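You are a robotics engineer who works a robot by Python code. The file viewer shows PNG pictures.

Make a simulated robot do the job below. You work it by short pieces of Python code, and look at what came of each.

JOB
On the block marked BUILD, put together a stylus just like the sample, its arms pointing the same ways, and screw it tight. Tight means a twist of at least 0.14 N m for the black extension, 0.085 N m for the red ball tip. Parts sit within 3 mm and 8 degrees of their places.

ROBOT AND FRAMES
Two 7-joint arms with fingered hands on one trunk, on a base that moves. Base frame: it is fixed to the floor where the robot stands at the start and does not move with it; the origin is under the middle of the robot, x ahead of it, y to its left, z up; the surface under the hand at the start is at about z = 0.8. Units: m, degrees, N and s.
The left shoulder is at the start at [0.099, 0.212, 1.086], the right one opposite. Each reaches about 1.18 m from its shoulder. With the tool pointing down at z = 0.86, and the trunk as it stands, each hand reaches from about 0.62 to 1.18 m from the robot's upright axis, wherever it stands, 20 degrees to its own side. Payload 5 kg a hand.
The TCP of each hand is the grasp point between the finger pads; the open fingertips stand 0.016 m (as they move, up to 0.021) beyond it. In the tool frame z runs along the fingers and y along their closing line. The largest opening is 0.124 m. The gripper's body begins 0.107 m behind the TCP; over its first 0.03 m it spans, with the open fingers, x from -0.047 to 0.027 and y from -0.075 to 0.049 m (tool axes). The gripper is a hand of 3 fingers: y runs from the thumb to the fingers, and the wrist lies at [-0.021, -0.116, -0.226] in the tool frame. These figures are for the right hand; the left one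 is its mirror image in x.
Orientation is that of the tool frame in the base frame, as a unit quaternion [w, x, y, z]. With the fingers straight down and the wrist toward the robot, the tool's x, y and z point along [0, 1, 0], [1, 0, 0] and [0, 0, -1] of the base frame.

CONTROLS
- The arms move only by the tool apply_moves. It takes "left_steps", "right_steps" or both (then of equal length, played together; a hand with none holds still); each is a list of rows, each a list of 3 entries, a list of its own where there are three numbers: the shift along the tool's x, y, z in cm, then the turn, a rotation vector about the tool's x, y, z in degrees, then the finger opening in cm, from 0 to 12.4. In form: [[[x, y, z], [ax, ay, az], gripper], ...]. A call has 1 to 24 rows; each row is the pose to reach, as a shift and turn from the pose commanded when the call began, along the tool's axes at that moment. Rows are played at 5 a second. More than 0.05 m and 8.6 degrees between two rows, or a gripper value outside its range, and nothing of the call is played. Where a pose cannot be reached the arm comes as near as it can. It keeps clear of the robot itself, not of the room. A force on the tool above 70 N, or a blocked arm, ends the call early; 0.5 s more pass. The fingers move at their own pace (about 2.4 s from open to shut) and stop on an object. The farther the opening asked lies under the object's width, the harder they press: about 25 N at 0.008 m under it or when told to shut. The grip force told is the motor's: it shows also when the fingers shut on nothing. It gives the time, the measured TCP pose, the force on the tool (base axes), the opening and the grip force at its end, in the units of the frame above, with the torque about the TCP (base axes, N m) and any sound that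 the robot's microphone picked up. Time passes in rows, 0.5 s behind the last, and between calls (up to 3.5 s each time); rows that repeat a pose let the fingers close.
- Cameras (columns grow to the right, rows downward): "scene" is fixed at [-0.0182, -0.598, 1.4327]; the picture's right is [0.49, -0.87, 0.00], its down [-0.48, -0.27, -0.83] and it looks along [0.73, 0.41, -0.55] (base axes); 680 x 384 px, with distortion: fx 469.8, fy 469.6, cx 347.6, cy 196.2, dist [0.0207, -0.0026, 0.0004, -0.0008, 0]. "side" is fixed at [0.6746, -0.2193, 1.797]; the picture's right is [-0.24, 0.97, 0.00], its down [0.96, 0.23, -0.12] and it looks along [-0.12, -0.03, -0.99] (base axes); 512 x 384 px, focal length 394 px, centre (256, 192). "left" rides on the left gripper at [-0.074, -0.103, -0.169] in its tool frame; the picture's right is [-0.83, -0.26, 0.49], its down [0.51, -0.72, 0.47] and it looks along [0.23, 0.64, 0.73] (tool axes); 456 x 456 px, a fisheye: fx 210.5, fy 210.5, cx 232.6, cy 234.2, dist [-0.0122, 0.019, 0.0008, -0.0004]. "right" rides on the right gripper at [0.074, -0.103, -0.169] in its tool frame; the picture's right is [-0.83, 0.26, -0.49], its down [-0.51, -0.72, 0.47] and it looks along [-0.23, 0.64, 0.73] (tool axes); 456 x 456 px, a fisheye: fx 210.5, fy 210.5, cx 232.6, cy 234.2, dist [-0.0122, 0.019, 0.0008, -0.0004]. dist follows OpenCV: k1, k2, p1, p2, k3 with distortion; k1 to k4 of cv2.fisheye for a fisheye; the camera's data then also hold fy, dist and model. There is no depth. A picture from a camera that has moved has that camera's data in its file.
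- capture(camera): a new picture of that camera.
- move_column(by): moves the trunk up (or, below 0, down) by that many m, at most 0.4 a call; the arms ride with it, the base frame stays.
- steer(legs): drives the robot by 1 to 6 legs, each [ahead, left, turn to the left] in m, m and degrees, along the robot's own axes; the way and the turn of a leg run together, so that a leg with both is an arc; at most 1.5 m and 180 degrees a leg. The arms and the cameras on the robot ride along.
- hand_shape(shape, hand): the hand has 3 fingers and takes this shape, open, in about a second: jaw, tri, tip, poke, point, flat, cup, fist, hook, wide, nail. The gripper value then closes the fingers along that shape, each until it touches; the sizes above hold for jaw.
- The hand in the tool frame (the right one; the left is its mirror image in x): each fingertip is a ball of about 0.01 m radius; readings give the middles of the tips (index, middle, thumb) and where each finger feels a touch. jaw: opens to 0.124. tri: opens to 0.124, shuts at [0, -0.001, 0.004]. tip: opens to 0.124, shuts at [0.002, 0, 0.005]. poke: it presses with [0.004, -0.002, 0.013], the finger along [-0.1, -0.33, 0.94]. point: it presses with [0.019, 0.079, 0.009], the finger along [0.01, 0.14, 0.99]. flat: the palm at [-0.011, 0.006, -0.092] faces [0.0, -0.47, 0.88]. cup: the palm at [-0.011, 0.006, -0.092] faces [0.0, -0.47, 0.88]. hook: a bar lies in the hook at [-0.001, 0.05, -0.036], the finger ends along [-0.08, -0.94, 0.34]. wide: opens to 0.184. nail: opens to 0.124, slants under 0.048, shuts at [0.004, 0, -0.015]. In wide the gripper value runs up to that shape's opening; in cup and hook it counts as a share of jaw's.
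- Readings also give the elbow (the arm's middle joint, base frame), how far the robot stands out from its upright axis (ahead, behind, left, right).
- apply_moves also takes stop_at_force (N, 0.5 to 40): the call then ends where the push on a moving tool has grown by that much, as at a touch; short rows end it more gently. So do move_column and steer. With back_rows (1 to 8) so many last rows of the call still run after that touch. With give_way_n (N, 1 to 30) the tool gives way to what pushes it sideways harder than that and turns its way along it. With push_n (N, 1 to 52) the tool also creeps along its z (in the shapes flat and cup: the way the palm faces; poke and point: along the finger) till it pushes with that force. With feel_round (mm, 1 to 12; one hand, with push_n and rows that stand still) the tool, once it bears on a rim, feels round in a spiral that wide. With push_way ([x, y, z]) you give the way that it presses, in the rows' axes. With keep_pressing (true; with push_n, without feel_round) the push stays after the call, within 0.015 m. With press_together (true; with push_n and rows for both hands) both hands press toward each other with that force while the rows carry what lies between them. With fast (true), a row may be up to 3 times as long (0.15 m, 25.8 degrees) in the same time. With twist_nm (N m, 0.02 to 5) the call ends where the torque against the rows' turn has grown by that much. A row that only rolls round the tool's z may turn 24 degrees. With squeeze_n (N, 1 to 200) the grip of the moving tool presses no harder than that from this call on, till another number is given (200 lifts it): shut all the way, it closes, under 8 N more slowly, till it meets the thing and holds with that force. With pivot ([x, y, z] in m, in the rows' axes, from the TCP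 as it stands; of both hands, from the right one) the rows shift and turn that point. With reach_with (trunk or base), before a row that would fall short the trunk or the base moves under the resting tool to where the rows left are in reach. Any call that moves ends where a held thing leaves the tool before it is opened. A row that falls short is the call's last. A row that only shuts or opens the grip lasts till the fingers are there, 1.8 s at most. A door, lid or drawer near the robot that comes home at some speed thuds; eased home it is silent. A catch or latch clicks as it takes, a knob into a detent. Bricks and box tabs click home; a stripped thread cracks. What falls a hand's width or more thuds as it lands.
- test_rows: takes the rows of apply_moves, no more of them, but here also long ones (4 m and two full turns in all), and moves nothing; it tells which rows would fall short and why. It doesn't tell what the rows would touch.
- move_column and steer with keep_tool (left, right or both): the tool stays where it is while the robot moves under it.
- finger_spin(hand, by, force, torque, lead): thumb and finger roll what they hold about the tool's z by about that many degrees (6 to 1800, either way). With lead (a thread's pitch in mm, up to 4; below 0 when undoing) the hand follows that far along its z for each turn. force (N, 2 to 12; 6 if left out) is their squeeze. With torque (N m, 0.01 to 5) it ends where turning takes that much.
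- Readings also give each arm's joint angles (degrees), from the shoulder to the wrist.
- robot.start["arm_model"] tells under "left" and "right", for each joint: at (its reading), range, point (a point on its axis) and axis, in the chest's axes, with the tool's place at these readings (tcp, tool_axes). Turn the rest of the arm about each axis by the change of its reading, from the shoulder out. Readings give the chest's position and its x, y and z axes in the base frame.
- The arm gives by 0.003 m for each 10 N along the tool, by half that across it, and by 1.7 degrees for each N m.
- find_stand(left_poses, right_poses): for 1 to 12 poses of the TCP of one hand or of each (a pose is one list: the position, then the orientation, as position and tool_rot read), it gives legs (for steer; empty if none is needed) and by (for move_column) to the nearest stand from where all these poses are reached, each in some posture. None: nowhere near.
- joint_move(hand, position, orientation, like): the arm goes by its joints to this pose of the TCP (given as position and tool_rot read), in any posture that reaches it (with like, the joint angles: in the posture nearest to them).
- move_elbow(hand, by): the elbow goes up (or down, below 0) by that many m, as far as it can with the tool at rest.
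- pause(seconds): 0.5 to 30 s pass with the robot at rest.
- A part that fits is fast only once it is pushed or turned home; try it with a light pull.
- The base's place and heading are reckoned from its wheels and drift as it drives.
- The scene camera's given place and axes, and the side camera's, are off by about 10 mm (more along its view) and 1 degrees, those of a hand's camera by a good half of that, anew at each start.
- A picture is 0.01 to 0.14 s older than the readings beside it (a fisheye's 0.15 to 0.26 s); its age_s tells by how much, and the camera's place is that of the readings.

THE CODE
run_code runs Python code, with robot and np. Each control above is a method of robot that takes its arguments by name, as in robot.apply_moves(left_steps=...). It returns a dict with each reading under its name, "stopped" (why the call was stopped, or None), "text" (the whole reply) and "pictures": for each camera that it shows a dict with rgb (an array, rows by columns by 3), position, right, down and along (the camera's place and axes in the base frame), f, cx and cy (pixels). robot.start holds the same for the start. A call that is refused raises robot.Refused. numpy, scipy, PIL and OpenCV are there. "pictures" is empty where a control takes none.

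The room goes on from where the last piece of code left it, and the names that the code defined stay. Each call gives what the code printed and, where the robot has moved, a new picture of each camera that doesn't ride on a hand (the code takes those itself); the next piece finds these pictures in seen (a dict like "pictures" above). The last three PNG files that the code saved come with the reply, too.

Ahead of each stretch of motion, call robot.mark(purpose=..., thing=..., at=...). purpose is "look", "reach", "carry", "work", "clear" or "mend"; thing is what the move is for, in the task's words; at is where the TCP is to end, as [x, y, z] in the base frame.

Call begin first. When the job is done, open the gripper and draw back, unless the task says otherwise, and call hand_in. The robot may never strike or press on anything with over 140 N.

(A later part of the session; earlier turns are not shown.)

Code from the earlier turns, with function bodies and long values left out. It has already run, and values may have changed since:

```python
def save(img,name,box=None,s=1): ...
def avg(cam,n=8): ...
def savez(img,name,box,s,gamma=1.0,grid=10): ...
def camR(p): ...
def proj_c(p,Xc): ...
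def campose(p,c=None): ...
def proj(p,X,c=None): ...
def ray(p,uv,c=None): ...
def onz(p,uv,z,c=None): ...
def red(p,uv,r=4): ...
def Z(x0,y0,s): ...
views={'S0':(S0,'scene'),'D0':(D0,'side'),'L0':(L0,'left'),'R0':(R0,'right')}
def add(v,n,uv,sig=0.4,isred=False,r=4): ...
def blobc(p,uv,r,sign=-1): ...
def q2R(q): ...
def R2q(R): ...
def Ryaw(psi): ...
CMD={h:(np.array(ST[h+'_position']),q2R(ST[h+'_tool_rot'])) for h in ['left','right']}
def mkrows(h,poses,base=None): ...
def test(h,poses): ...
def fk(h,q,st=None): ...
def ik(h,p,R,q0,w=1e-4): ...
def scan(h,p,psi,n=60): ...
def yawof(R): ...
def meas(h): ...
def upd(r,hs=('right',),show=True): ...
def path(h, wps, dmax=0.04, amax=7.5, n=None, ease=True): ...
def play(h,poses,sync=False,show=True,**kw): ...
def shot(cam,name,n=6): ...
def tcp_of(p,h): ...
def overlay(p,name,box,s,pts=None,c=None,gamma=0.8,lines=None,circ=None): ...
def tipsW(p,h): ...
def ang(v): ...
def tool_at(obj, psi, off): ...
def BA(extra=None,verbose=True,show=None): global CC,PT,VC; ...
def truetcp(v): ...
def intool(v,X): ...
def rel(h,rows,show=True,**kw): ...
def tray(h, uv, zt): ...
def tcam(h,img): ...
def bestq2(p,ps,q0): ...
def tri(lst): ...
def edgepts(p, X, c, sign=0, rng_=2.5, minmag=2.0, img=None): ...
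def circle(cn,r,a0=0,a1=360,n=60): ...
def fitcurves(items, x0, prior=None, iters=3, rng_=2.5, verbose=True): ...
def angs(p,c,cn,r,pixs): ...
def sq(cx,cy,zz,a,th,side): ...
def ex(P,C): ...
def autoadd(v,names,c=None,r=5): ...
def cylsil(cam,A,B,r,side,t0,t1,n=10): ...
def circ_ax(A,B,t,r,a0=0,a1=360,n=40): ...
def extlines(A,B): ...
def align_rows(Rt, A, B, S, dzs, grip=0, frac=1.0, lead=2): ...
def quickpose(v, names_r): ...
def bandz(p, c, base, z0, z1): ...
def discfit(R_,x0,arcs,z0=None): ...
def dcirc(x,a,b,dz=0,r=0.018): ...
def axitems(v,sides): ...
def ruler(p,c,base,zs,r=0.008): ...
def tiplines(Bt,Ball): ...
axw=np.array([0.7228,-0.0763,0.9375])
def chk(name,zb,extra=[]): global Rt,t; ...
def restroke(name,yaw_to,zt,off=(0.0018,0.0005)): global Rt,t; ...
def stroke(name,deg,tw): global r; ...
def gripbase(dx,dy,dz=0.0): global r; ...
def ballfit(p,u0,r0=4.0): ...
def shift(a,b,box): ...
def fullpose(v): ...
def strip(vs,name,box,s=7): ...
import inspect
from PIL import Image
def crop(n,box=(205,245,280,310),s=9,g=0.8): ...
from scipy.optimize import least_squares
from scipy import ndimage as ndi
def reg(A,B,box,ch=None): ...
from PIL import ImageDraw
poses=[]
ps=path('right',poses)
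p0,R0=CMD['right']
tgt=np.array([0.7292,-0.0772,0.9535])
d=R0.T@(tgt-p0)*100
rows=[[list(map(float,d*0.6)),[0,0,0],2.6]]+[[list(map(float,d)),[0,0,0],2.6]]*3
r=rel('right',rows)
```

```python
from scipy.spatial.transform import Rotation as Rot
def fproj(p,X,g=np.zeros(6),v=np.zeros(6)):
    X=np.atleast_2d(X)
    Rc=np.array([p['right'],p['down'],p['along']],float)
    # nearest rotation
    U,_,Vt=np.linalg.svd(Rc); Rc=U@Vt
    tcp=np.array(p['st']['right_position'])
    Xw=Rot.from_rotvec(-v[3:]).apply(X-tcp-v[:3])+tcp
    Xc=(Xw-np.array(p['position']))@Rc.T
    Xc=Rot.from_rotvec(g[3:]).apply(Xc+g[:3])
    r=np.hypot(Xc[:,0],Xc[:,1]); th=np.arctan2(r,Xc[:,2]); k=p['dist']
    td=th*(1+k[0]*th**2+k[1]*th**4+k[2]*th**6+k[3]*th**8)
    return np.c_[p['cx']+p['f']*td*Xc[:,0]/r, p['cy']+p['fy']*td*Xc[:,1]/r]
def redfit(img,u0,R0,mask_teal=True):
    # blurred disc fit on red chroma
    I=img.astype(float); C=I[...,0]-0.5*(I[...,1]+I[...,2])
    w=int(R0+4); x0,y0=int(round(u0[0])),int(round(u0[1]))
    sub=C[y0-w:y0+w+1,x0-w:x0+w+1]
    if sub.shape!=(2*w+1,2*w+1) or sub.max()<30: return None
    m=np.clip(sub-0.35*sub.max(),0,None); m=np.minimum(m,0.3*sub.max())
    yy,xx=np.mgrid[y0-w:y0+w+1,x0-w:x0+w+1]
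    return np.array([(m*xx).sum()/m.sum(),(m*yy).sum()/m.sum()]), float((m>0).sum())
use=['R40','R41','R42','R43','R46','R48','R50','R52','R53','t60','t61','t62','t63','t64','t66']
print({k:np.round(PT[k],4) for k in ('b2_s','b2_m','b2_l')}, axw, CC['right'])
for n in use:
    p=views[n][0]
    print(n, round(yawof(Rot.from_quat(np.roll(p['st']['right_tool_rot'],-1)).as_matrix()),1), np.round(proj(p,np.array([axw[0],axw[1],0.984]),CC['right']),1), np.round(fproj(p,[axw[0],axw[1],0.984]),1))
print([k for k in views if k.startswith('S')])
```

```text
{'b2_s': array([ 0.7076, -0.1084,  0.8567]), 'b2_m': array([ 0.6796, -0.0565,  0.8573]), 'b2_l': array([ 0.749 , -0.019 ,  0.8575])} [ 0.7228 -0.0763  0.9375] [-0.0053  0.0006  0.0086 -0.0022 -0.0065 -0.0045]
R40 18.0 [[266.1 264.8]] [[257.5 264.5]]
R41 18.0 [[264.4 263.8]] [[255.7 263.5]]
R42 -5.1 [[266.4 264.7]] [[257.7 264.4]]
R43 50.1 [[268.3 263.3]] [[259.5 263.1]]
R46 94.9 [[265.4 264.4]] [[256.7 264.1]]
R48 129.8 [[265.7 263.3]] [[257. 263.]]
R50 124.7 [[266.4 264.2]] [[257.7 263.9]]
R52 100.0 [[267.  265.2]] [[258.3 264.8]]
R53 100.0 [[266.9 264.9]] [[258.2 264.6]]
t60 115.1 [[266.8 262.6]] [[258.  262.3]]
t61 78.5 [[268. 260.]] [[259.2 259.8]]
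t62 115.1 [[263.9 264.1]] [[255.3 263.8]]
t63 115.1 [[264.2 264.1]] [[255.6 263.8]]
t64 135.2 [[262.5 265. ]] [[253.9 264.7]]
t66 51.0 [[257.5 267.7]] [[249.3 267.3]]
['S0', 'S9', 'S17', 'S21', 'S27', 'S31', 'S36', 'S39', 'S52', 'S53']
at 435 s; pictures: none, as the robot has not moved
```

```python
def vproj(p,X,v):
    X=np.atleast_2d(X); tcp=np.array(p['st']['right_position'])
    Xw=Rot.from_rotvec(-v[3:]).apply(X-tcp-v[:3])+tcp
    return proj(p,Xw,CC['right'])
ang=np.radians(np.arange(0,360,4))
def discpts(dz,Rd):
    P=[]
    for z,rr in ((0.9235,Rd),(0.9305,Rd)):
        P.append(np.c_[axw[0]+rr*np.cos(ang),axw[1]+rr*np.sin(ang),np.full(len(ang),z+dz)])
    return np.vstack(P)
dirs=np.radians(np.arange(100,275,7))   # image angle, y down
D=np.c_[np.cos(dirs),np.sin(dirs)]
obs={}
tiles=[]
for n in use:
    p=views[n][0]; img=p['rgb']; v0=np.zeros(6)
    o={'balls':{}}
    for k in ('b2_s','b2_m','b2_l'):
        u=vproj(p,PT[k],v0)[0]
        f=redfit(img,u,2.5)
        if f is not None and np.hypot(*(f[0]-u))<3 and f[1]>8: o['balls'][k]=f
    u=vproj(p,[axw[0],axw[1],0.984],v0)[0]
    o['tip']=redfit(img,u,4.5)
    U=vproj(p,discpts(0,0.018),v0); c=U.mean(0)
    G=ndi.gaussian_filter(img.astype(float).mean(2),0.5)
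    # radial outline
    from scipy.spatial import ConvexHull
    H=ConvexHull(U).equations
    pts=[]
    for d in D:
        t=np.min([-(e[:2]@c+e[2])/(e[:2]@d) for e in H if e[:2]@d>1e-6])
        s=np.arange(t-2.5,t+2.51,0.1)
        prof=ndi.map_coordinates(G,[c[1]+s*d[1],c[0]+s*d[0]],order=3)
        g=-np.gradient(prof,0.1); i=np.argmax(g)
        if 2<i<len(s)-3 and g[i]>10: pts.append(c+s[i]*d)
    o['edge']=np.array(pts); obs[n]=o
    im=crop(n,(195,245,285,315),5); dr=ImageDraw.Draw(im)
    for q in list(pts)+[o['tip'][0]]:
        x,y=(q[0]+0.5-195)*5,(q[1]+0.5-245)*5; dr.ellipse((x-1.5,y-1.5,x+1.5,y+1.5),fill=(0,255,0))
    dr.text((3,3),n,fill=(255,255,0)); tiles.append(im)
    print(n,{k:int(b[1]) for k,b in o['balls'].items()},np.round(o['tip'][0],2),o['tip'][1],len(pts))
W,H_=tiles[0].size
oo=Image.new('RGB',(4*W,4*H_))
for i,im in enumerate(tiles): oo.paste(im,((i%4)*W,(i//4)*H_))
oo.save('cmp.png')
```

```text
R40 {'b2_s': 35, 'b2_m': 41, 'b2_l': 27} [267.58 261.82] 43.0 15
R41 {'b2_s': 36, 'b2_m': 42, 'b2_l': 29} [266.85 262.97] 66.0 15
R42 {'b2_s': 33, 'b2_m': 39, 'b2_l': 33} [267.25 263.3 ] 49.0 15
R43 {'b2_s': 40, 'b2_m': 39, 'b2_l': 31} [266.6  262.75] 72.0 15
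R46 {'b2_s': 39, 'b2_m': 32} [266.22 265.02] 60.0 17
R48 {'b2_s': 39, 'b2_m': 26} [265.39 262.21] 63.0 20
R50 {'b2_s': 38, 'b2_m': 27} [265.15 264.27] 59.0 20
R52 {'b2_s': 45, 'b2_m': 30} [265.53 263.21] 70.0 11
R53 {'b2_s': 37, 'b2_m': 32} [265.41 263.35] 72.0 14
t60 {'b2_s': 40, 'b2_m': 28} [266.29 263.18] 66.0 22
t61 {'b2_s': 41, 'b2_m': 35} [267.77 260.72] 66.0 10
t62 {'b2_s': 38, 'b2_m': 28} [263.16 264.01] 72.0 21
t63 {'b2_s': 37, 'b2_m': 24} [263.19 264.17] 57.0 22
t64 {'b2_s': 41, 'b2_m': 30} [263.32 263.71] 69.0 18
t66 {'b2_s': 40, 'b2_m': 36, 'b2_l': 26} [257.39 267.66] 77.0 21
at 435 s; pictures: cmp.png
```

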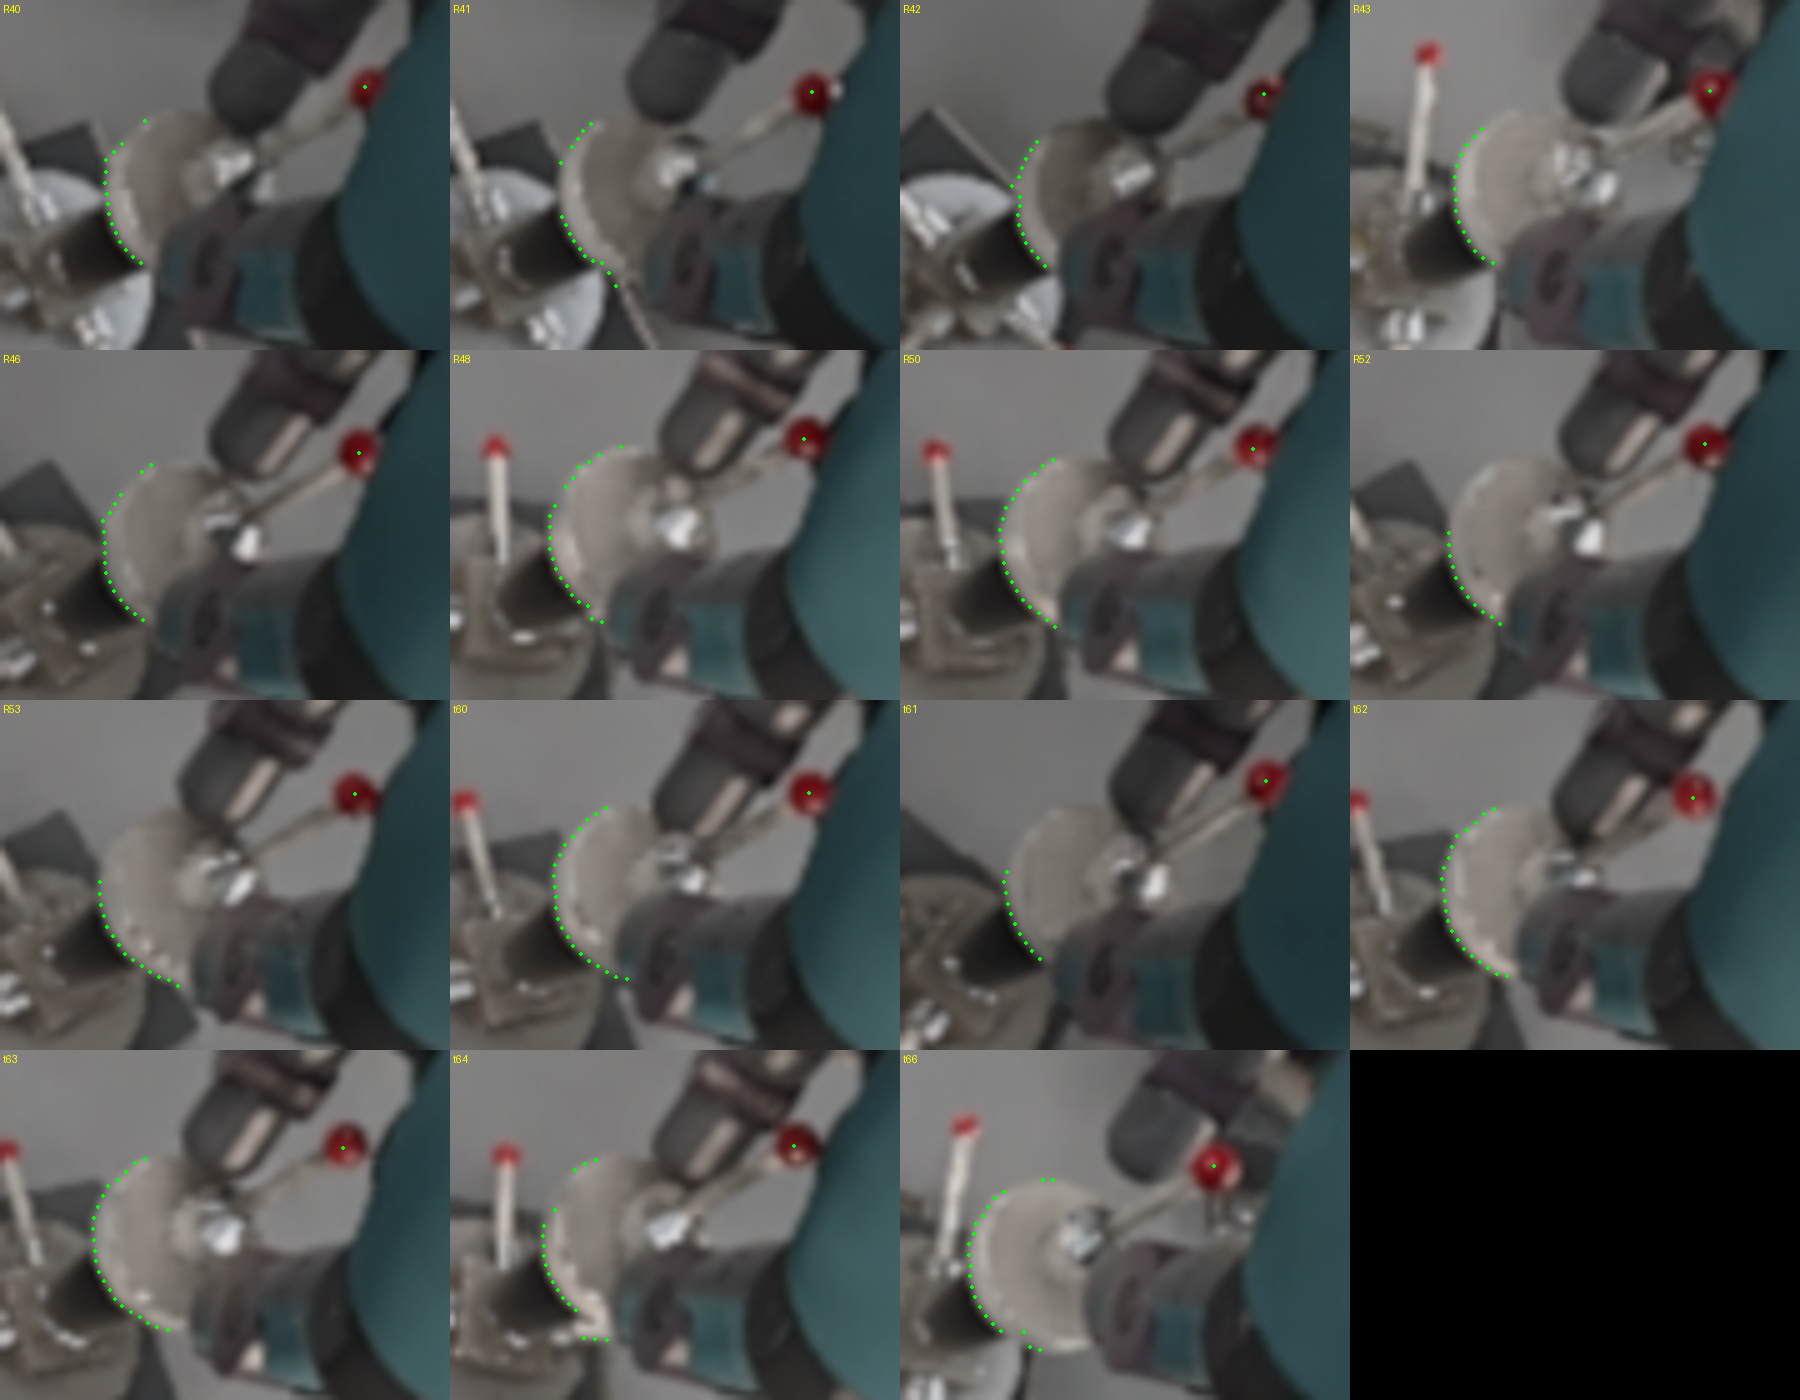

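```python
def fitall(freedisc):
    nv=len(use)
    def unpack(x):
        return x[0],x[1:3],x[3:12].reshape(3,3),x[12:].reshape(nv,8)
    def res(x):
        Rd,da,dB,V=unpack(x); R=[]
        R+= list(da/0.001)+list(dB.ravel()/0.0007)+[(Rd-0.018)/0.001]
        for i,n in enumerate(use):
            p=views[n][0]; o=obs[n]; v=V[i,:6]
            R+=list(v[:3]/0.0006)+list(v[3:]/np.radians(0.15))
            for j,k in enumerate(('b2_s','b2_m','b2_l')):
                if k in o['balls']: R+=list((vproj(p,PT[k]+dB[j],v)[0]-o['balls'][k][0])/0.2)
            R+=list((vproj(p,[axw[0]+da[0],axw[1]+da[1],0.984+V[i,6]],v)[0]-o['tip'][0])/0.2)
            P=discpts(V[i,7],Rd); P[:,:2]+=da
            U=vproj(p,P,v); H=ConvexHull(U).equations
            R+=list(np.max(o['edge']@H[:,:2].T+H[:,2],axis=1)/0.35)
            R+=[V[i,7]/(0.002 if freedisc else 0.00002)]
        return np.array(R)
    x0=np.zeros(12+nv*8); x0[0]=0.018
    s=least_squares(res,x0,x_scale=0.001,loss='soft_l1',f_scale=1.5,max_nfev=12)
    Rd,da,dB,V=unpack(s.x)
    print('Rd',Rd,'axis',da)
    for i,n in enumerate(use): print(n,'ball dz %.2f disc dz %.2f'%(V[i,6]*1e3,V[i,7]*1e3),'hand',np.round(V[i,:3]*1e3,1),'area',obs[n]['tip'][1])
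    return s
s1=fitall(False)
s2=fitall(True)
```

```text
Rd 0.018413232659463923 axis [-0.0004 -0.0003]
R40 ball dz 2.67 disc dz 0.00 hand [-1.  -1.  -0.3] area 43.0
R41 ball dz 0.18 disc dz 0.00 hand [-2.2  1.3 -0.7] area 66.0
R42 ball dz -0.52 disc dz 0.00 hand [-1.   1.  -0.3] area 49.0
R43 ball dz -0.24 disc dz -0.00 hand [ 0.8 -0.8  0.1] area 72.0
R46 ball dz -0.06 disc dz 0.00 hand [-1.1  0.1 -0.4] area 60.0
R48 ball dz -0.28 disc dz 0.00 hand [ 0.7 -0.3 -0.4] area 63.0
R50 ball dz -1.03 disc dz 0.00 hand [ 0.3  0.  -0.1] area 59.0
R52 ball dz 0.85 disc dz -0.00 hand [ 1.8 -0.2 -0.1] area 70.0
R53 ball dz 0.42 disc dz -0.00 hand [ 1.5 -0.4  0.2] area 72.0
t60 ball dz -0.61 disc dz 0.00 hand [-0.3 -0.1  0.1] area 66.0
t61 ball dz 0.17 disc dz -0.00 hand [-0.2  0.3  0.2] area 66.0
t62 ball dz -0.43 disc dz 0.00 hand [ 0.3  0.1 -0.3] area 72.0
t63 ball dz -0.82 disc dz 0.00 hand [ 0.4  0.1 -0.3] area 57.0
t64 ball dz -1.12 disc dz 0.00 hand [ 0.2 -1.2 -1.8] area 69.0
t66 ball dz 0.98 disc dz -0.00 hand [-0.1  0.2  0.6] area 77.0
Rd 0.01846193903196328 axis [-0.0005 -0.0003]
R40 ball dz 2.97 disc dz 0.84 hand [-0.8 -1.  -0.1] area 43.0
R41 ball dz 0.79 disc dz 1.11 hand [-1.9  1.2 -0.4] area 66.0
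R42 ball dz 0.39 disc dz 1.57 hand [-0.6  0.6  0. ] area 49.0
R43 ball dz -0.30 disc dz 0.11 hand [ 0.8 -0.8  0. ] area 72.0
R46 ball dz 0.82 disc dz 1.42 hand [-0.9  0.4 -0.1] area 60.0
R48 ball dz 0.20 disc dz 0.78 hand [ 0.6 -0.2 -0.2] area 63.0
R50 ball dz -0.56 disc dz 0.75 hand [0.2 0.2 0.1] area 59.0
R52 ball dz 0.58 disc dz -0.21 hand [ 1.8 -0.3 -0.3] area 70.0
R53 ball dz 0.36 disc dz 0.07 hand [ 1.5 -0.4  0.1] area 72.0
t60 ball dz -0.49 disc dz 0.30 hand [-0.4 -0.1  0.1] area 66.0
t61 ball dz -0.24 disc dz -0.36 hand [-0.2  0.2 -0. ] area 66.0
t62 ball dz 0.14 disc dz 0.93 hand [ 0.3  0.3 -0. ] area 72.0
t63 ball dz -0.50 disc dz 0.58 hand [ 0.4  0.2 -0.2] area 57.0
t64 ball dz -0.39 disc dz 0.89 hand [ 0.1 -1.2 -1.2] area 69.0
t66 ball dz 0.58 disc dz -0.33 hand [-0.2  0.1  0.4] area 77.0
at 435 s; pictures: none, as the robot has not moved
```

```python
for n,(p,cam) in views.items():
    st=p.get('st')
    if cam=='right' and isinstance(st,dict) and st.get('clock',0)<215:
        print(n,st.get('clock'),st.get('right_shape'),st.get('right_position'),'w',st.get('right_gripper_width'),'g',st.get('right_finger_force'),'M',st.get('right_moment'),'F',st.get('right_ft_force'),'\n    tips',st.get('right_fingertips'),'touch',st.get('right_touch'))
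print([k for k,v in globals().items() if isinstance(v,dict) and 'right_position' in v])
```

```text
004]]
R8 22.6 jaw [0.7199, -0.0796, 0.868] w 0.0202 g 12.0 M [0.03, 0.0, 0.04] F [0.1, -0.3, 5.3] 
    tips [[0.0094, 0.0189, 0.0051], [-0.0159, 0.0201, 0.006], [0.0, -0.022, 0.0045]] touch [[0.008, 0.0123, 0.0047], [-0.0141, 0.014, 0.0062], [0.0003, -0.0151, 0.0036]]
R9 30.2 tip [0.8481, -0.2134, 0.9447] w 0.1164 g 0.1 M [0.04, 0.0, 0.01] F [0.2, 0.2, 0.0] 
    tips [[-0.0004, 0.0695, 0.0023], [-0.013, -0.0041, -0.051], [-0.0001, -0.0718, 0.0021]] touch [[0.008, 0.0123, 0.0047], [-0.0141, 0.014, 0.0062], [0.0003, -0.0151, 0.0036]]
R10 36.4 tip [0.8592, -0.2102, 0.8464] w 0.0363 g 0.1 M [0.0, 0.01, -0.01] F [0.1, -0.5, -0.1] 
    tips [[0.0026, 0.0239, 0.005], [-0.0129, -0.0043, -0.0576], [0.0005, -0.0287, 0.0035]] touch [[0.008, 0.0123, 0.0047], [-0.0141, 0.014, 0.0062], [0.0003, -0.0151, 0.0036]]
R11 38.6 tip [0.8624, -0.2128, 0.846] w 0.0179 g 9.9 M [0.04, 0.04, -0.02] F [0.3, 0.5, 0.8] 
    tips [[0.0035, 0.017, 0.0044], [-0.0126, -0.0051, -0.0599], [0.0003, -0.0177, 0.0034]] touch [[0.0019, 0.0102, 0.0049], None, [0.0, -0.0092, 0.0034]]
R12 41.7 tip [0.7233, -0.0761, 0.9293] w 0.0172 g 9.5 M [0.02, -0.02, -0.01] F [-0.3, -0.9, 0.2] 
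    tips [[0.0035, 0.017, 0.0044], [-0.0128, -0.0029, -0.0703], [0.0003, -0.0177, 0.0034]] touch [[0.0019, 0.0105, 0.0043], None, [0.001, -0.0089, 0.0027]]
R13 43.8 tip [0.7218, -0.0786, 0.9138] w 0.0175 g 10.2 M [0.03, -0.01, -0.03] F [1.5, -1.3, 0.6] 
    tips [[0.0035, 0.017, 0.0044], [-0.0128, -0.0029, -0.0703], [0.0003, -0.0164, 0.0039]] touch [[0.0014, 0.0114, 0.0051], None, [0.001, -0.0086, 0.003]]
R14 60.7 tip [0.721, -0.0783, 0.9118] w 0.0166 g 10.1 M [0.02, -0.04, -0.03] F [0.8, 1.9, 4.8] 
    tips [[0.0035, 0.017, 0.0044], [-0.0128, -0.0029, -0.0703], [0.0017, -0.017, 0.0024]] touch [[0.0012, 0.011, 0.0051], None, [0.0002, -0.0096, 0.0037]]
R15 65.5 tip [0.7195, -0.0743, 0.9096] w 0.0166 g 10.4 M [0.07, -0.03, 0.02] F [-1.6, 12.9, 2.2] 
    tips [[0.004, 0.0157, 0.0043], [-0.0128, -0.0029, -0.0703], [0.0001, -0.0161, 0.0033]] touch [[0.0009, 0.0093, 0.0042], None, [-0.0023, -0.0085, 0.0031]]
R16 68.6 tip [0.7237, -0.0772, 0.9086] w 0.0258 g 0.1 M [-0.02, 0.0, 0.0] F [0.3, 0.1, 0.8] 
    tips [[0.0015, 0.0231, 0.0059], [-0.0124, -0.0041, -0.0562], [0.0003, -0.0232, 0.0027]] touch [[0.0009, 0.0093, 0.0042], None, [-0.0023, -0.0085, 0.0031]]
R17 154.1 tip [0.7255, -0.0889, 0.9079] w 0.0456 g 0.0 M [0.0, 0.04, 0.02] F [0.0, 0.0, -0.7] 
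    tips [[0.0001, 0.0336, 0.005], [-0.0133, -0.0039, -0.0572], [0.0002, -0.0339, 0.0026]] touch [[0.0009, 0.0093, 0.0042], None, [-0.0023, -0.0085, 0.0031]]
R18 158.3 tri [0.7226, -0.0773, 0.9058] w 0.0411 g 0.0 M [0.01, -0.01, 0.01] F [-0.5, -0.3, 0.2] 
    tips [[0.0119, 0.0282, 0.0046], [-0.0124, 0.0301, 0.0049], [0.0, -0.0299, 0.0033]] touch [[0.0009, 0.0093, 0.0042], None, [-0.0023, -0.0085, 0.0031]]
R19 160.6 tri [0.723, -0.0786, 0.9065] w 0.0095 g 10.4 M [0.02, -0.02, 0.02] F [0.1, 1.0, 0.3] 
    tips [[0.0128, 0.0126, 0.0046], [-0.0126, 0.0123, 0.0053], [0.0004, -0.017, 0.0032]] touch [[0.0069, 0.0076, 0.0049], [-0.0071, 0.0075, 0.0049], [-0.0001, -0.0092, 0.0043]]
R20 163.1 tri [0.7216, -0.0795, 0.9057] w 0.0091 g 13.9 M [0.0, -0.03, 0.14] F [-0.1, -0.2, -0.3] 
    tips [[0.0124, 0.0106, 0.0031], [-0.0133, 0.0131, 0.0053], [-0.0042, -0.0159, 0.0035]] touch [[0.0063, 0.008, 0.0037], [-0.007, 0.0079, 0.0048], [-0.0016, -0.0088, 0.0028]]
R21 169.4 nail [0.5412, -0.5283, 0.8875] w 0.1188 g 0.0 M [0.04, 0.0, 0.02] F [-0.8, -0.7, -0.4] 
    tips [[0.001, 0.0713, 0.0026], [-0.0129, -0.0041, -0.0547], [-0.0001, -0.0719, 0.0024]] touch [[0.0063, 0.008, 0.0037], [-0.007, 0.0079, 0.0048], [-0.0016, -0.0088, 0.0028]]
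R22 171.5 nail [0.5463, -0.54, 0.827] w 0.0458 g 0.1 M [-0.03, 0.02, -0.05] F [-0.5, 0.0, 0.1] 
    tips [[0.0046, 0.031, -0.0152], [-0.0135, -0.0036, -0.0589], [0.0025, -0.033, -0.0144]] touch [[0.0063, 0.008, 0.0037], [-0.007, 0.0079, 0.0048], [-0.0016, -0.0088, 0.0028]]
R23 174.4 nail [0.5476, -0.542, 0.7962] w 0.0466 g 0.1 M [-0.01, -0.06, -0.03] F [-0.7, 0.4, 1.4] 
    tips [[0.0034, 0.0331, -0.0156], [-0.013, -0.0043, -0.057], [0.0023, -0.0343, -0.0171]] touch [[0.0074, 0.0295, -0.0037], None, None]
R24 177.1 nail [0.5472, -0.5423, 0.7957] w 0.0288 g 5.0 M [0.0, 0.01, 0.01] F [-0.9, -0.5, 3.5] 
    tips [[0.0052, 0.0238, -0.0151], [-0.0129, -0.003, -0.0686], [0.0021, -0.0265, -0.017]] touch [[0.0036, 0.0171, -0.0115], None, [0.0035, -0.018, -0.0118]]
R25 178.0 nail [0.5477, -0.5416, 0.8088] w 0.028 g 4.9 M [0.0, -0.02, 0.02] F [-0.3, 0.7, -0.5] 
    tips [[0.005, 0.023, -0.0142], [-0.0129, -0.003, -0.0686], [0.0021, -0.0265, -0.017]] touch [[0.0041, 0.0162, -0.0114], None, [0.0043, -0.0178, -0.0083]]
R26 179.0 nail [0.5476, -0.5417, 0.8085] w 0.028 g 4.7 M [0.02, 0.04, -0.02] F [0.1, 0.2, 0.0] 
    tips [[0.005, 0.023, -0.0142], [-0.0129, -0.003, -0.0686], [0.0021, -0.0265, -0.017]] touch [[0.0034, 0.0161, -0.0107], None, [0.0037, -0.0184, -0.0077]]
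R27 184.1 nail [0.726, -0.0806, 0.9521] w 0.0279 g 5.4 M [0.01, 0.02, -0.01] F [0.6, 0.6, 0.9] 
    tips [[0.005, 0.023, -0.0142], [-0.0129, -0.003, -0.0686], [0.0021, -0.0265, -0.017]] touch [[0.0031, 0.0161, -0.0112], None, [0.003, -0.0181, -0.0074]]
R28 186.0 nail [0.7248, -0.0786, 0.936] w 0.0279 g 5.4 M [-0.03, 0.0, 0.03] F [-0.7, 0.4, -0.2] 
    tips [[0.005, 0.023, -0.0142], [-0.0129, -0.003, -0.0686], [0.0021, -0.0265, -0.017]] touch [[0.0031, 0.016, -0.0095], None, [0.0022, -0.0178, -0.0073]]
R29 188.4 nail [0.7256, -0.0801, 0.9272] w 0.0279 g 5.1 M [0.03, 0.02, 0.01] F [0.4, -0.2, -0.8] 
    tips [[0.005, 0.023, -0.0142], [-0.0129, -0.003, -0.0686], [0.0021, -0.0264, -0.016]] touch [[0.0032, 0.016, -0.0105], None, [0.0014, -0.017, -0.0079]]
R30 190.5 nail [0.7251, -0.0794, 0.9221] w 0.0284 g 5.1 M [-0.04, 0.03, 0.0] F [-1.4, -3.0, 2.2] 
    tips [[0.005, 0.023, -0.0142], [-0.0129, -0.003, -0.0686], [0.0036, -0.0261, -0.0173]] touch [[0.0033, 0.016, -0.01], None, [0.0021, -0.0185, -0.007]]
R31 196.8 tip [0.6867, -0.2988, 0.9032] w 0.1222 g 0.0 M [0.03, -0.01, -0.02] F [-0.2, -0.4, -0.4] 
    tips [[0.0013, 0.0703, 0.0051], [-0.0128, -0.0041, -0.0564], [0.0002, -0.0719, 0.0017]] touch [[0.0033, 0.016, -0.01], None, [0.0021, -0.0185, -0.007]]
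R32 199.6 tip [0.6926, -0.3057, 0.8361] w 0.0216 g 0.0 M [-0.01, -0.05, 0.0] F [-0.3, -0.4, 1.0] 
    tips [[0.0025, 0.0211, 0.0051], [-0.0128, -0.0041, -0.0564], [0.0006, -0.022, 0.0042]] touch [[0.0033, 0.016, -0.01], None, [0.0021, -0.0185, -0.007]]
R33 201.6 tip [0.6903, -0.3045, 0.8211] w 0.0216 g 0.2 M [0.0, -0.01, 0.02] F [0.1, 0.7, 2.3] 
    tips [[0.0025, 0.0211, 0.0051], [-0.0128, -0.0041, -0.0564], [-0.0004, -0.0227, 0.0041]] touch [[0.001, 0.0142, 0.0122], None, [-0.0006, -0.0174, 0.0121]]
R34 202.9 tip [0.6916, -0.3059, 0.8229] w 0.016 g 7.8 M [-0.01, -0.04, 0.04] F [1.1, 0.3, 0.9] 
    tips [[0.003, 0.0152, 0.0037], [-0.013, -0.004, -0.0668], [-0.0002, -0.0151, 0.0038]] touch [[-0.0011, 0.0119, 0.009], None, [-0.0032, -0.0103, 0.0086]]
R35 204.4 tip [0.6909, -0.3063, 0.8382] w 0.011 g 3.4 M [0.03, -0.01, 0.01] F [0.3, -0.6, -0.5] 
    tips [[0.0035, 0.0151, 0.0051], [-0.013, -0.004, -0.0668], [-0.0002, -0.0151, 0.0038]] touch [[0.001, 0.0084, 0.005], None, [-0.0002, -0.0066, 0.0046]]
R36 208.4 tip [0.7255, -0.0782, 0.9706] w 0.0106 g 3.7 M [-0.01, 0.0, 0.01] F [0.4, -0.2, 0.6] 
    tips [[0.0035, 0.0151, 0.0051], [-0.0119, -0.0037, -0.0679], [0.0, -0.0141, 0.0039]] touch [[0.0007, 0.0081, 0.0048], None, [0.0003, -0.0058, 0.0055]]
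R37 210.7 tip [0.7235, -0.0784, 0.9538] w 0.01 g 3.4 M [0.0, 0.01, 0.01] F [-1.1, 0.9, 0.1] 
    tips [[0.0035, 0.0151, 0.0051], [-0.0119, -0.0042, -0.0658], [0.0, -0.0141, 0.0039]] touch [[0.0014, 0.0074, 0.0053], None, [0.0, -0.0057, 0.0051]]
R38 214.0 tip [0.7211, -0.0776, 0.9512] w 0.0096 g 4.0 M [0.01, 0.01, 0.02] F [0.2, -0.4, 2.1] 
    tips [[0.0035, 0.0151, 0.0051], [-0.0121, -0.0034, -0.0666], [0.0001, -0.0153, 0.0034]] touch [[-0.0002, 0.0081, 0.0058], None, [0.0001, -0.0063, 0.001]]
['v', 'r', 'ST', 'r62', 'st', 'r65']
at 435 s; pictures: none, as the robot has not moved
```

```python
robot.mark(purpose='work',thing='red ball tip',at=[float(axw[0]),float(axw[1]),0.9485])
axw=np.array([0.7225,-0.0765,axw[2]])
restroke('t67',138,0.9485,(0.0015,0.0003))
```

```text
16
every row is in reach
right fingertips at the last pose, as now bent (base frame): [[0.706, -0.062, 0.945], [0.735, -0.068, 1.012], [0.746, -0.098, 0.945]]
t 439.3 stopped: None
right p [ 0.7235 -0.075   0.9497] cmd [ 0.7237 -0.0756  0.9485] yaw 137.90 z [-0.0043  0.0047 -1.    ] F [0.0, 0.0, -0.2] M [0.02, 0.01, 0.01] w 0.0204 grip 0.1
  tips [[0.0021, 0.0191, 0.005], [-0.0136, -0.005, -0.0565], [0.0009, -0.0207, 0.0024]] q [-36.4, 139.8, 72.9, 86.0, 141.0, -89.4, -96.4] elbow [0.4783, -0.4159, 1.1994]
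{'left_mean force': [-0.28, 0.03, 0.36], 'right_mean force': [0.24, 0.08, 0.09], "right joints allow a turn about the tool's z of": [220.0, -40.0]}
t67 dpose [ 0.1607  0.6149 -0.3632] [ 0.0167 -0.103  -0.281 ] res [[0.3, 0.88], [-0.34, -0.83]]
[ 0.724  -0.0748  0.9493] 138.1697464758348 [-0.0006  0.0051 -1.    ] axis at pinch [ 0.0023 -0.      0.005 ]
Traceback (most recent call last):
  File "code116", line 3, in <module>
    restroke('t67',138,0.9485,(0.0015,0.0003))
    ~~~~~~~~^^^^^^^^^^^^^^^^^^^^^^^^^^^^^^^^^^
  File "code86", line 16, in restroke
    overlay(tcam('right',p['rgb']),'a.png',(205,245,280,310),13,[],CC['right'],gamma=0.8,lines=tiplines(B_,A_)+[circ_ax(B_,A_,0,0.018)],circ=[(A_,0.004)])
            ~~~~^^^^^^^^^^^^^^^^^^
  File "code20", line 6, in tcam
    p=dict(R0 if h=='right' else L0); R_=CAMRT[h]; p.update(position=CAMT[h],right=R_[:,0],down=R_[:,1],along=R_[:,2],rgb=img); return p
ValueError: dictionary update sequence element #0 has length 3; 2 is required
at 439 s; pictures: scene, side
```

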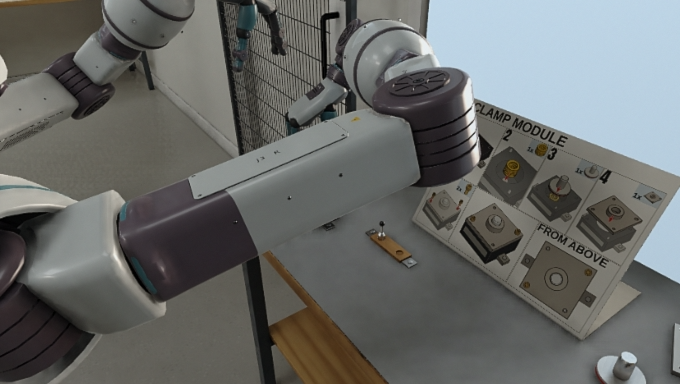

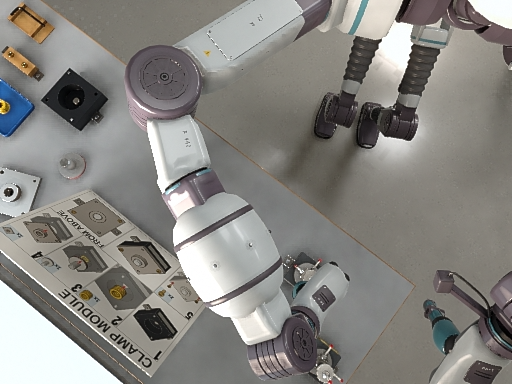

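```python
R0=dict(views['t67'][0])
rows=[[[0.10,-0.03,0.08],[0,0,0],1.9]]+[[[0.10,-0.03,0.08],[0,0,0],0]]*3
r=rel('right',rows,squeeze_n=14)
print(r.get('right_touch'), r.get('right_mean force'), r.get('right_moment'))
```

```text
t 441.1 stopped: None
right p [ 0.7237 -0.0762  0.9483] cmd [ 0.7233 -0.0765  0.9477] yaw 137.90 z [-0.0043  0.0047 -1.    ] F [0.4, -0.7, 0.1] M [-0.02, 0.02, -0.03] w 0.0087 grip 13.9
  tips [[0.0033, 0.0137, 0.0052], [-0.012, -0.0051, -0.0686], [-0.0002, -0.0156, 0.0035]] q [-36.4, 139.7, 72.9, 86.2, 141.0, -89.3, -96.3] elbow [0.4812, -0.4168, 1.197]
{'left_mean force': [0.02, -0.33, 0.13], 'right_mean force': [1.22, -0.86, 0.53], 'right_touch': [[0.0019, 0.0055, 0.0048], None, [0.0012, -0.0074, 0.0035]], "right joints allow a turn about the tool's z of": [220.0, -40.0]}
[[0.0019, 0.0055, 0.0048], None, [0.0012, -0.0074, 0.0035]] [1.22, -0.86, 0.53] [-0.02, 0.02, -0.03]
at 441 s; pictures: scene, side
```

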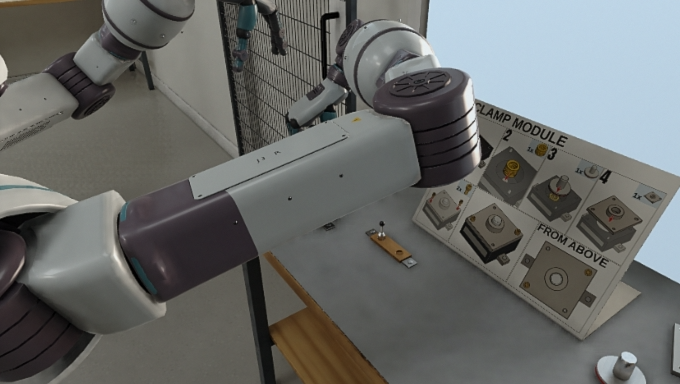

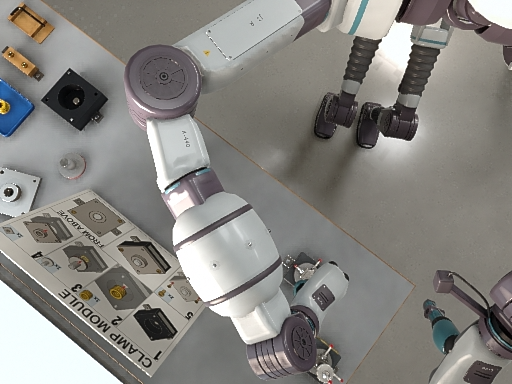

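```python
angs=[8,19,33,50,70]
rows=[[[0,0,-0.08*min(1,a/33)],[0,0,a],0] for a in angs]
try:
    r=rel('right',rows,twist_nm=0.115,pivot=[0.0015,-0.0005,0.005])
except robot.Refused as e:
    print('refused',e); r=None
if r is not None:
    r68=r
    print('\n'.join(l for l in r['text'].split('\n') if not l.startswith('left')))
    print(CMD['right'][0])
```

```text
t 442.6 stopped: None
right p [ 0.7254 -0.0768  0.9482] cmd [ 0.7233 -0.0765  0.9485] yaw 67.85 z [-0.0051  0.0051 -1.    ] F [5.6, -0.6, -1.7] M [-0.02, -0.01, 0.06] w 0.0078 grip 14.1
  tips [[0.0034, 0.0122, 0.005], [-0.0118, -0.0034, -0.0708], [-0.0046, -0.0143, 0.0034]] q [-22.4, 127.2, 58.6, 107.4, 123.5, -45.6, -28.0] elbow [0.3826, -0.4979, 1.2392]
{'right_touch': [[0.0025, 0.0055, 0.004], None, [-0.0017, -0.0073, 0.0031]], "right joints allow a turn about the tool's z of": [150.0, -110.0]}
clock: 442.6
right_position: [0.7254, -0.0768, 0.9482]
right_tool_rot: [-0.003, 0.192, 0.981, 0.002]
right_ft_force: [5.6, -0.6, -1.7]
right_moment: [-0.02, -0.01, 0.06]
right_gripper_width: 0.0078
right_finger_force: 14.1
right_shape: tip
right_fingertips: [[0.0034, 0.0122, 0.005], [-0.0118, -0.0034, -0.0708], [-0.0046, -0.0143, 0.0034]]
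right_touch: [[0.0025, 0.0055, 0.004], -, [-0.0017, -0.0073, 0.0031]]
right_joint angles: [-22.4, 127.2, 58.6, 107.4, 123.5, -45.6, -28.0]
right_elbow: [0.3826, -0.4979, 1.2392]
right joints allow a turn about the tool's z of: [150.0, -110.0]
trunk travel left (down, up): [-0.28, 0.283]
robot x, y, heading: [0.0105, 0.079, -0.1]
stands out: [0.871, 0.296, 0.448, 0.668]
chest position: [0.0923, 0.0801, 1.1036]
chest axes: [[0.8101, -0.0006, -0.5863], [0.0008, 1.0, 0.0001], [0.5862, -0.0006, 0.8101]]
[ 0.7233 -0.0765  0.9485]
at 443 s; pictures: scene, side
```

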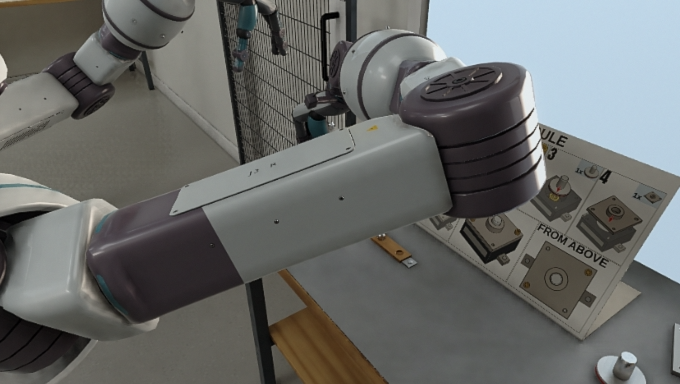

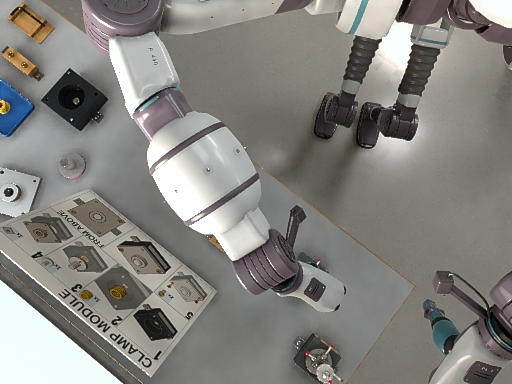

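```python
log=[]
for i in range(8):
    r=robot.pause(seconds=0.5)
    log.append([r['clock'],r['right_moment'][2],r['right_fingertips'][0][0],r['right_fingertips'][2][0]]+list(r['right_mean force']))
    print(r['clock'],r['right_moment'],r['right_mean force'],r['right_fingertips'][0],r['right_fingertips'][2],r.get('right_touch'),r['right_finger_force'])
upd(r,show=False)
print(np.mean([l[1] for l in log]))
```

```text
443.1 [-0.02, -0.04, 0.06] [5.82, -0.27, -1.63] [0.0034, 0.0122, 0.005] [-0.0039, -0.0133, 0.0033] [[0.0038, 0.0059, 0.0041], None, [-0.0006, -0.0068, 0.0023]] 14.4
443.7 [0.02, -0.02, 0.07] [6.35, -1.31, -1.18] [0.0034, 0.0122, 0.005] [-0.0032, -0.014, 0.003] [[0.0036, 0.0062, 0.0032], None, [-0.0004, -0.0072, 0.0029]] 13.5
444.2 [0.0, -0.02, 0.07] [6.18, -1.39, -1.62] [0.0034, 0.0122, 0.005] [-0.0032, -0.014, 0.003] [[0.0039, 0.0062, 0.0042], None, [-0.0002, -0.0064, 0.0032]] 13.8
444.7 [-0.02, -0.02, 0.09] [6.39, -1.38, -1.42] [0.0034, 0.0122, 0.005] [-0.0032, -0.014, 0.003] [[0.003, 0.0057, 0.0036], None, [-0.0001, -0.0069, 0.0028]] 14.1
445.2 [-0.04, -0.01, 0.11] [6.31, -1.3, -0.89] [0.0034, 0.0122, 0.005] [-0.0032, -0.014, 0.003] [[0.003, 0.0059, 0.004], None, [0.0004, -0.0075, 0.0032]] 14.7
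445.7 [-0.01, -0.04, 0.08] [6.03, -1.42, -0.88] [0.0034, 0.0122, 0.005] [-0.0032, -0.014, 0.003] [[0.0029, 0.0057, 0.0037], None, [0.0004, -0.0062, 0.0031]] 13.6
446.2 [-0.03, 0.01, 0.07] [6.12, -1.57, -1.28] [0.0034, 0.0122, 0.005] [-0.0032, -0.014, 0.003] [[0.0039, 0.0056, 0.0037], None, [-0.0011, -0.0073, 0.0033]] 14.2
446.7 [0.01, -0.04, 0.09] [6.03, -1.22, -1.05] [0.0034, 0.0122, 0.005] [-0.0032, -0.014, 0.003] [[0.0025, 0.0062, 0.0042], None, [0.0, -0.0068, 0.0036]] 14.6
0.08
at 447 s; pictures: scene, side
```

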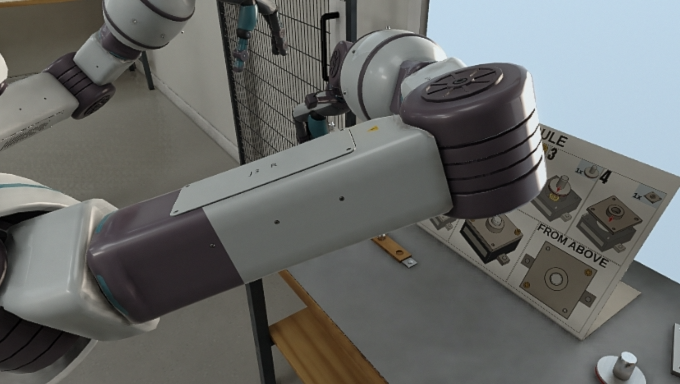

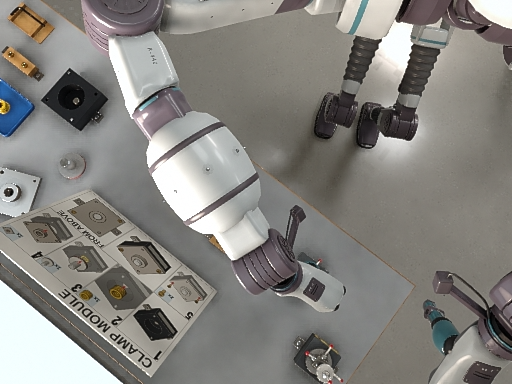

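```python
CMD['right']=(np.array([0.7243,-0.0781,0.9485]),CMD['right'][1])
angs=[3,7,11,15,20]; sh=[0.05,0.10,0.15,0.16,0.16]
rows=[[[s_,0,0],[0,0,a],0] for a,s_ in zip(angs,sh)]
r=rel('right',rows,squeeze_n=18,twist_nm=0.05,pivot=[0.0015,-0.0005,0.005])
r69=r
def hold(n):
    L=[]
    for i in range(n):
        r=robot.pause(seconds=0.5); L.append(r['right_moment'])
        print(r['clock'],r['right_moment'],r['right_mean force'],r['right_fingertips'][0],r['right_fingertips'][2],r.get('right_touch'),r['right_finger_force'])
    upd(r,show=False); print('mean M',np.round(np.mean(L,0),3))
    return r
if abs(r['right_ft_force'][0])+abs(r['right_ft_force'][1])<16: hold(5)
```

```text
t 448.4 stopped: None
right p [ 0.7251 -0.0806  0.9495] cmd [ 0.7228 -0.0775  0.9485] yaw 48.06 z [ 0.004   0.0049 -1.    ] F [8.6, -6.0, -1.0] M [-0.02, -0.06, 0.06] w 0.0064 grip 18.3
  tips [[0.0028, 0.0127, 0.0043], [-0.0118, -0.0034, -0.0708], [-0.0011, -0.0131, 0.0029]] q [-12.8, 128.8, 47.7, 113.8, 107.9, -36.4, 3.5] elbow [0.3642, -0.4884, 1.2846]
{'right_touch': [[0.0034, 0.0067, 0.0038], None, [0.002, -0.0056, 0.0033]], "right joints allow a turn about the tool's z of": [130.0, -130.0]}
448.9 [-0.02, -0.06, 0.06] [9.24, -5.98, 0.15] [0.0028, 0.0127, 0.0043] [-0.0011, -0.0131, 0.0029] [[0.0041, 0.0072, 0.0039], None, [0.0023, -0.006, 0.0034]] 17.8
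449.4 [-0.04, -0.11, 0.06] [8.85, -6.02, -0.4] [0.0028, 0.0127, 0.0043] [-0.0011, -0.0131, 0.0029] [[0.0029, 0.0066, 0.004], None, [0.0016, -0.0066, 0.0031]] 18.1
449.9 [-0.03, -0.03, 0.06] [9.11, -5.89, -0.16] [0.0028, 0.0127, 0.0043] [-0.0011, -0.0131, 0.0029] [[0.0044, 0.0069, 0.0037], None, [0.0014, -0.0056, 0.0034]] 18.3
450.4 [-0.03, -0.03, 0.07] [9.2, -6.09, -0.09] [0.0028, 0.0127, 0.0043] [-0.0011, -0.0131, 0.0029] [[0.0049, 0.0071, 0.0044], None, [0.0017, -0.0059, 0.0031]] 17.8
451.0 [0.01, -0.03, 0.04] [9.26, -5.9, 0.09] [0.0028, 0.0127, 0.0043] [-0.0011, -0.0131, 0.0029] [[0.0043, 0.0069, 0.0042], None, [0.0021, -0.0062, 0.0031]] 18.0
mean M [-0.022 -0.052  0.058]
at 451 s; pictures: scene, side
```

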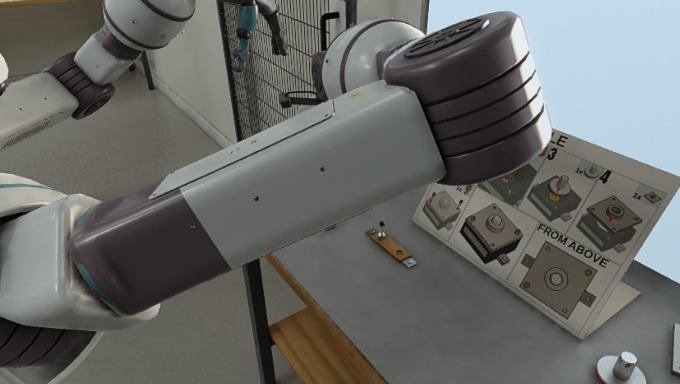

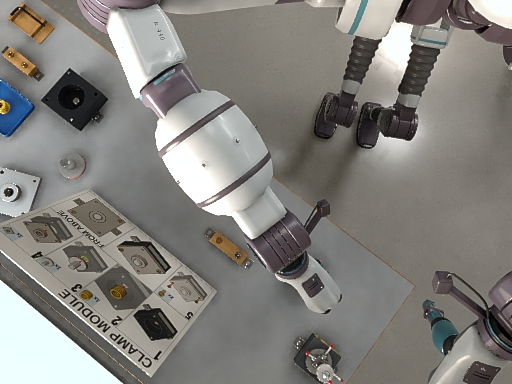

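```python
import linecache,re
ks=sorted([k for k in linecache.cache if re.fullmatch(r'code\d+',k)],key=lambda k:int(k[4:]))
CMD['right']=(np.array([0.7226,-0.0780,0.9485]),CMD['right'][1])
robot.mark(purpose='work',thing='red ball tip',at=[float(axw[0]),float(axw[1]),0.9485])
restroke('t70',138,0.9485,(0.0015,0.0003))
```

```text
16
every row is in reach
right fingertips at the last pose, as now bent (base frame): [[0.712, -0.069, 0.945], [0.734, -0.068, 1.021], [0.734, -0.083, 0.946]]
t 455.9 stopped: None
right p [ 0.7247 -0.0752  0.9495] cmd [ 0.7237 -0.0756  0.9485] yaw 137.80 z [ 0.0047  0.0043 -1.    ] F [0.2, 0.8, -0.8] M [0.02, 0.03, -0.01] w 0.0183 grip 0.1
  tips [[0.0012, 0.0188, 0.005], [-0.0135, -0.0049, -0.0591], [0.0003, -0.0197, 0.0046]] q [-36.5, 139.7, 73.0, 86.2, 140.7, -89.0, -96.3] elbow [0.4788, -0.4134, 1.1984]
{'left_mean force': [-0.03, -0.11, 0.09], 'right_mean force': [0.15, -0.39, 0.06], "right joints allow a turn about the tool's z of": [220.0, -40.0]}
t70 dpose [-0.1542 -0.224  -0.124 ] [ 0.2033 -0.1781 -0.2285] res [[0.36, 0.6], [-0.48, -1.08]]
[ 0.725  -0.0747  0.9493] 138.1448829206443 [ 0.0036  0.0039 -1.    ] axis at pinch [0.003  0.0007 0.005 ]
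at 456 s; pictures: scene, side, a.png
```

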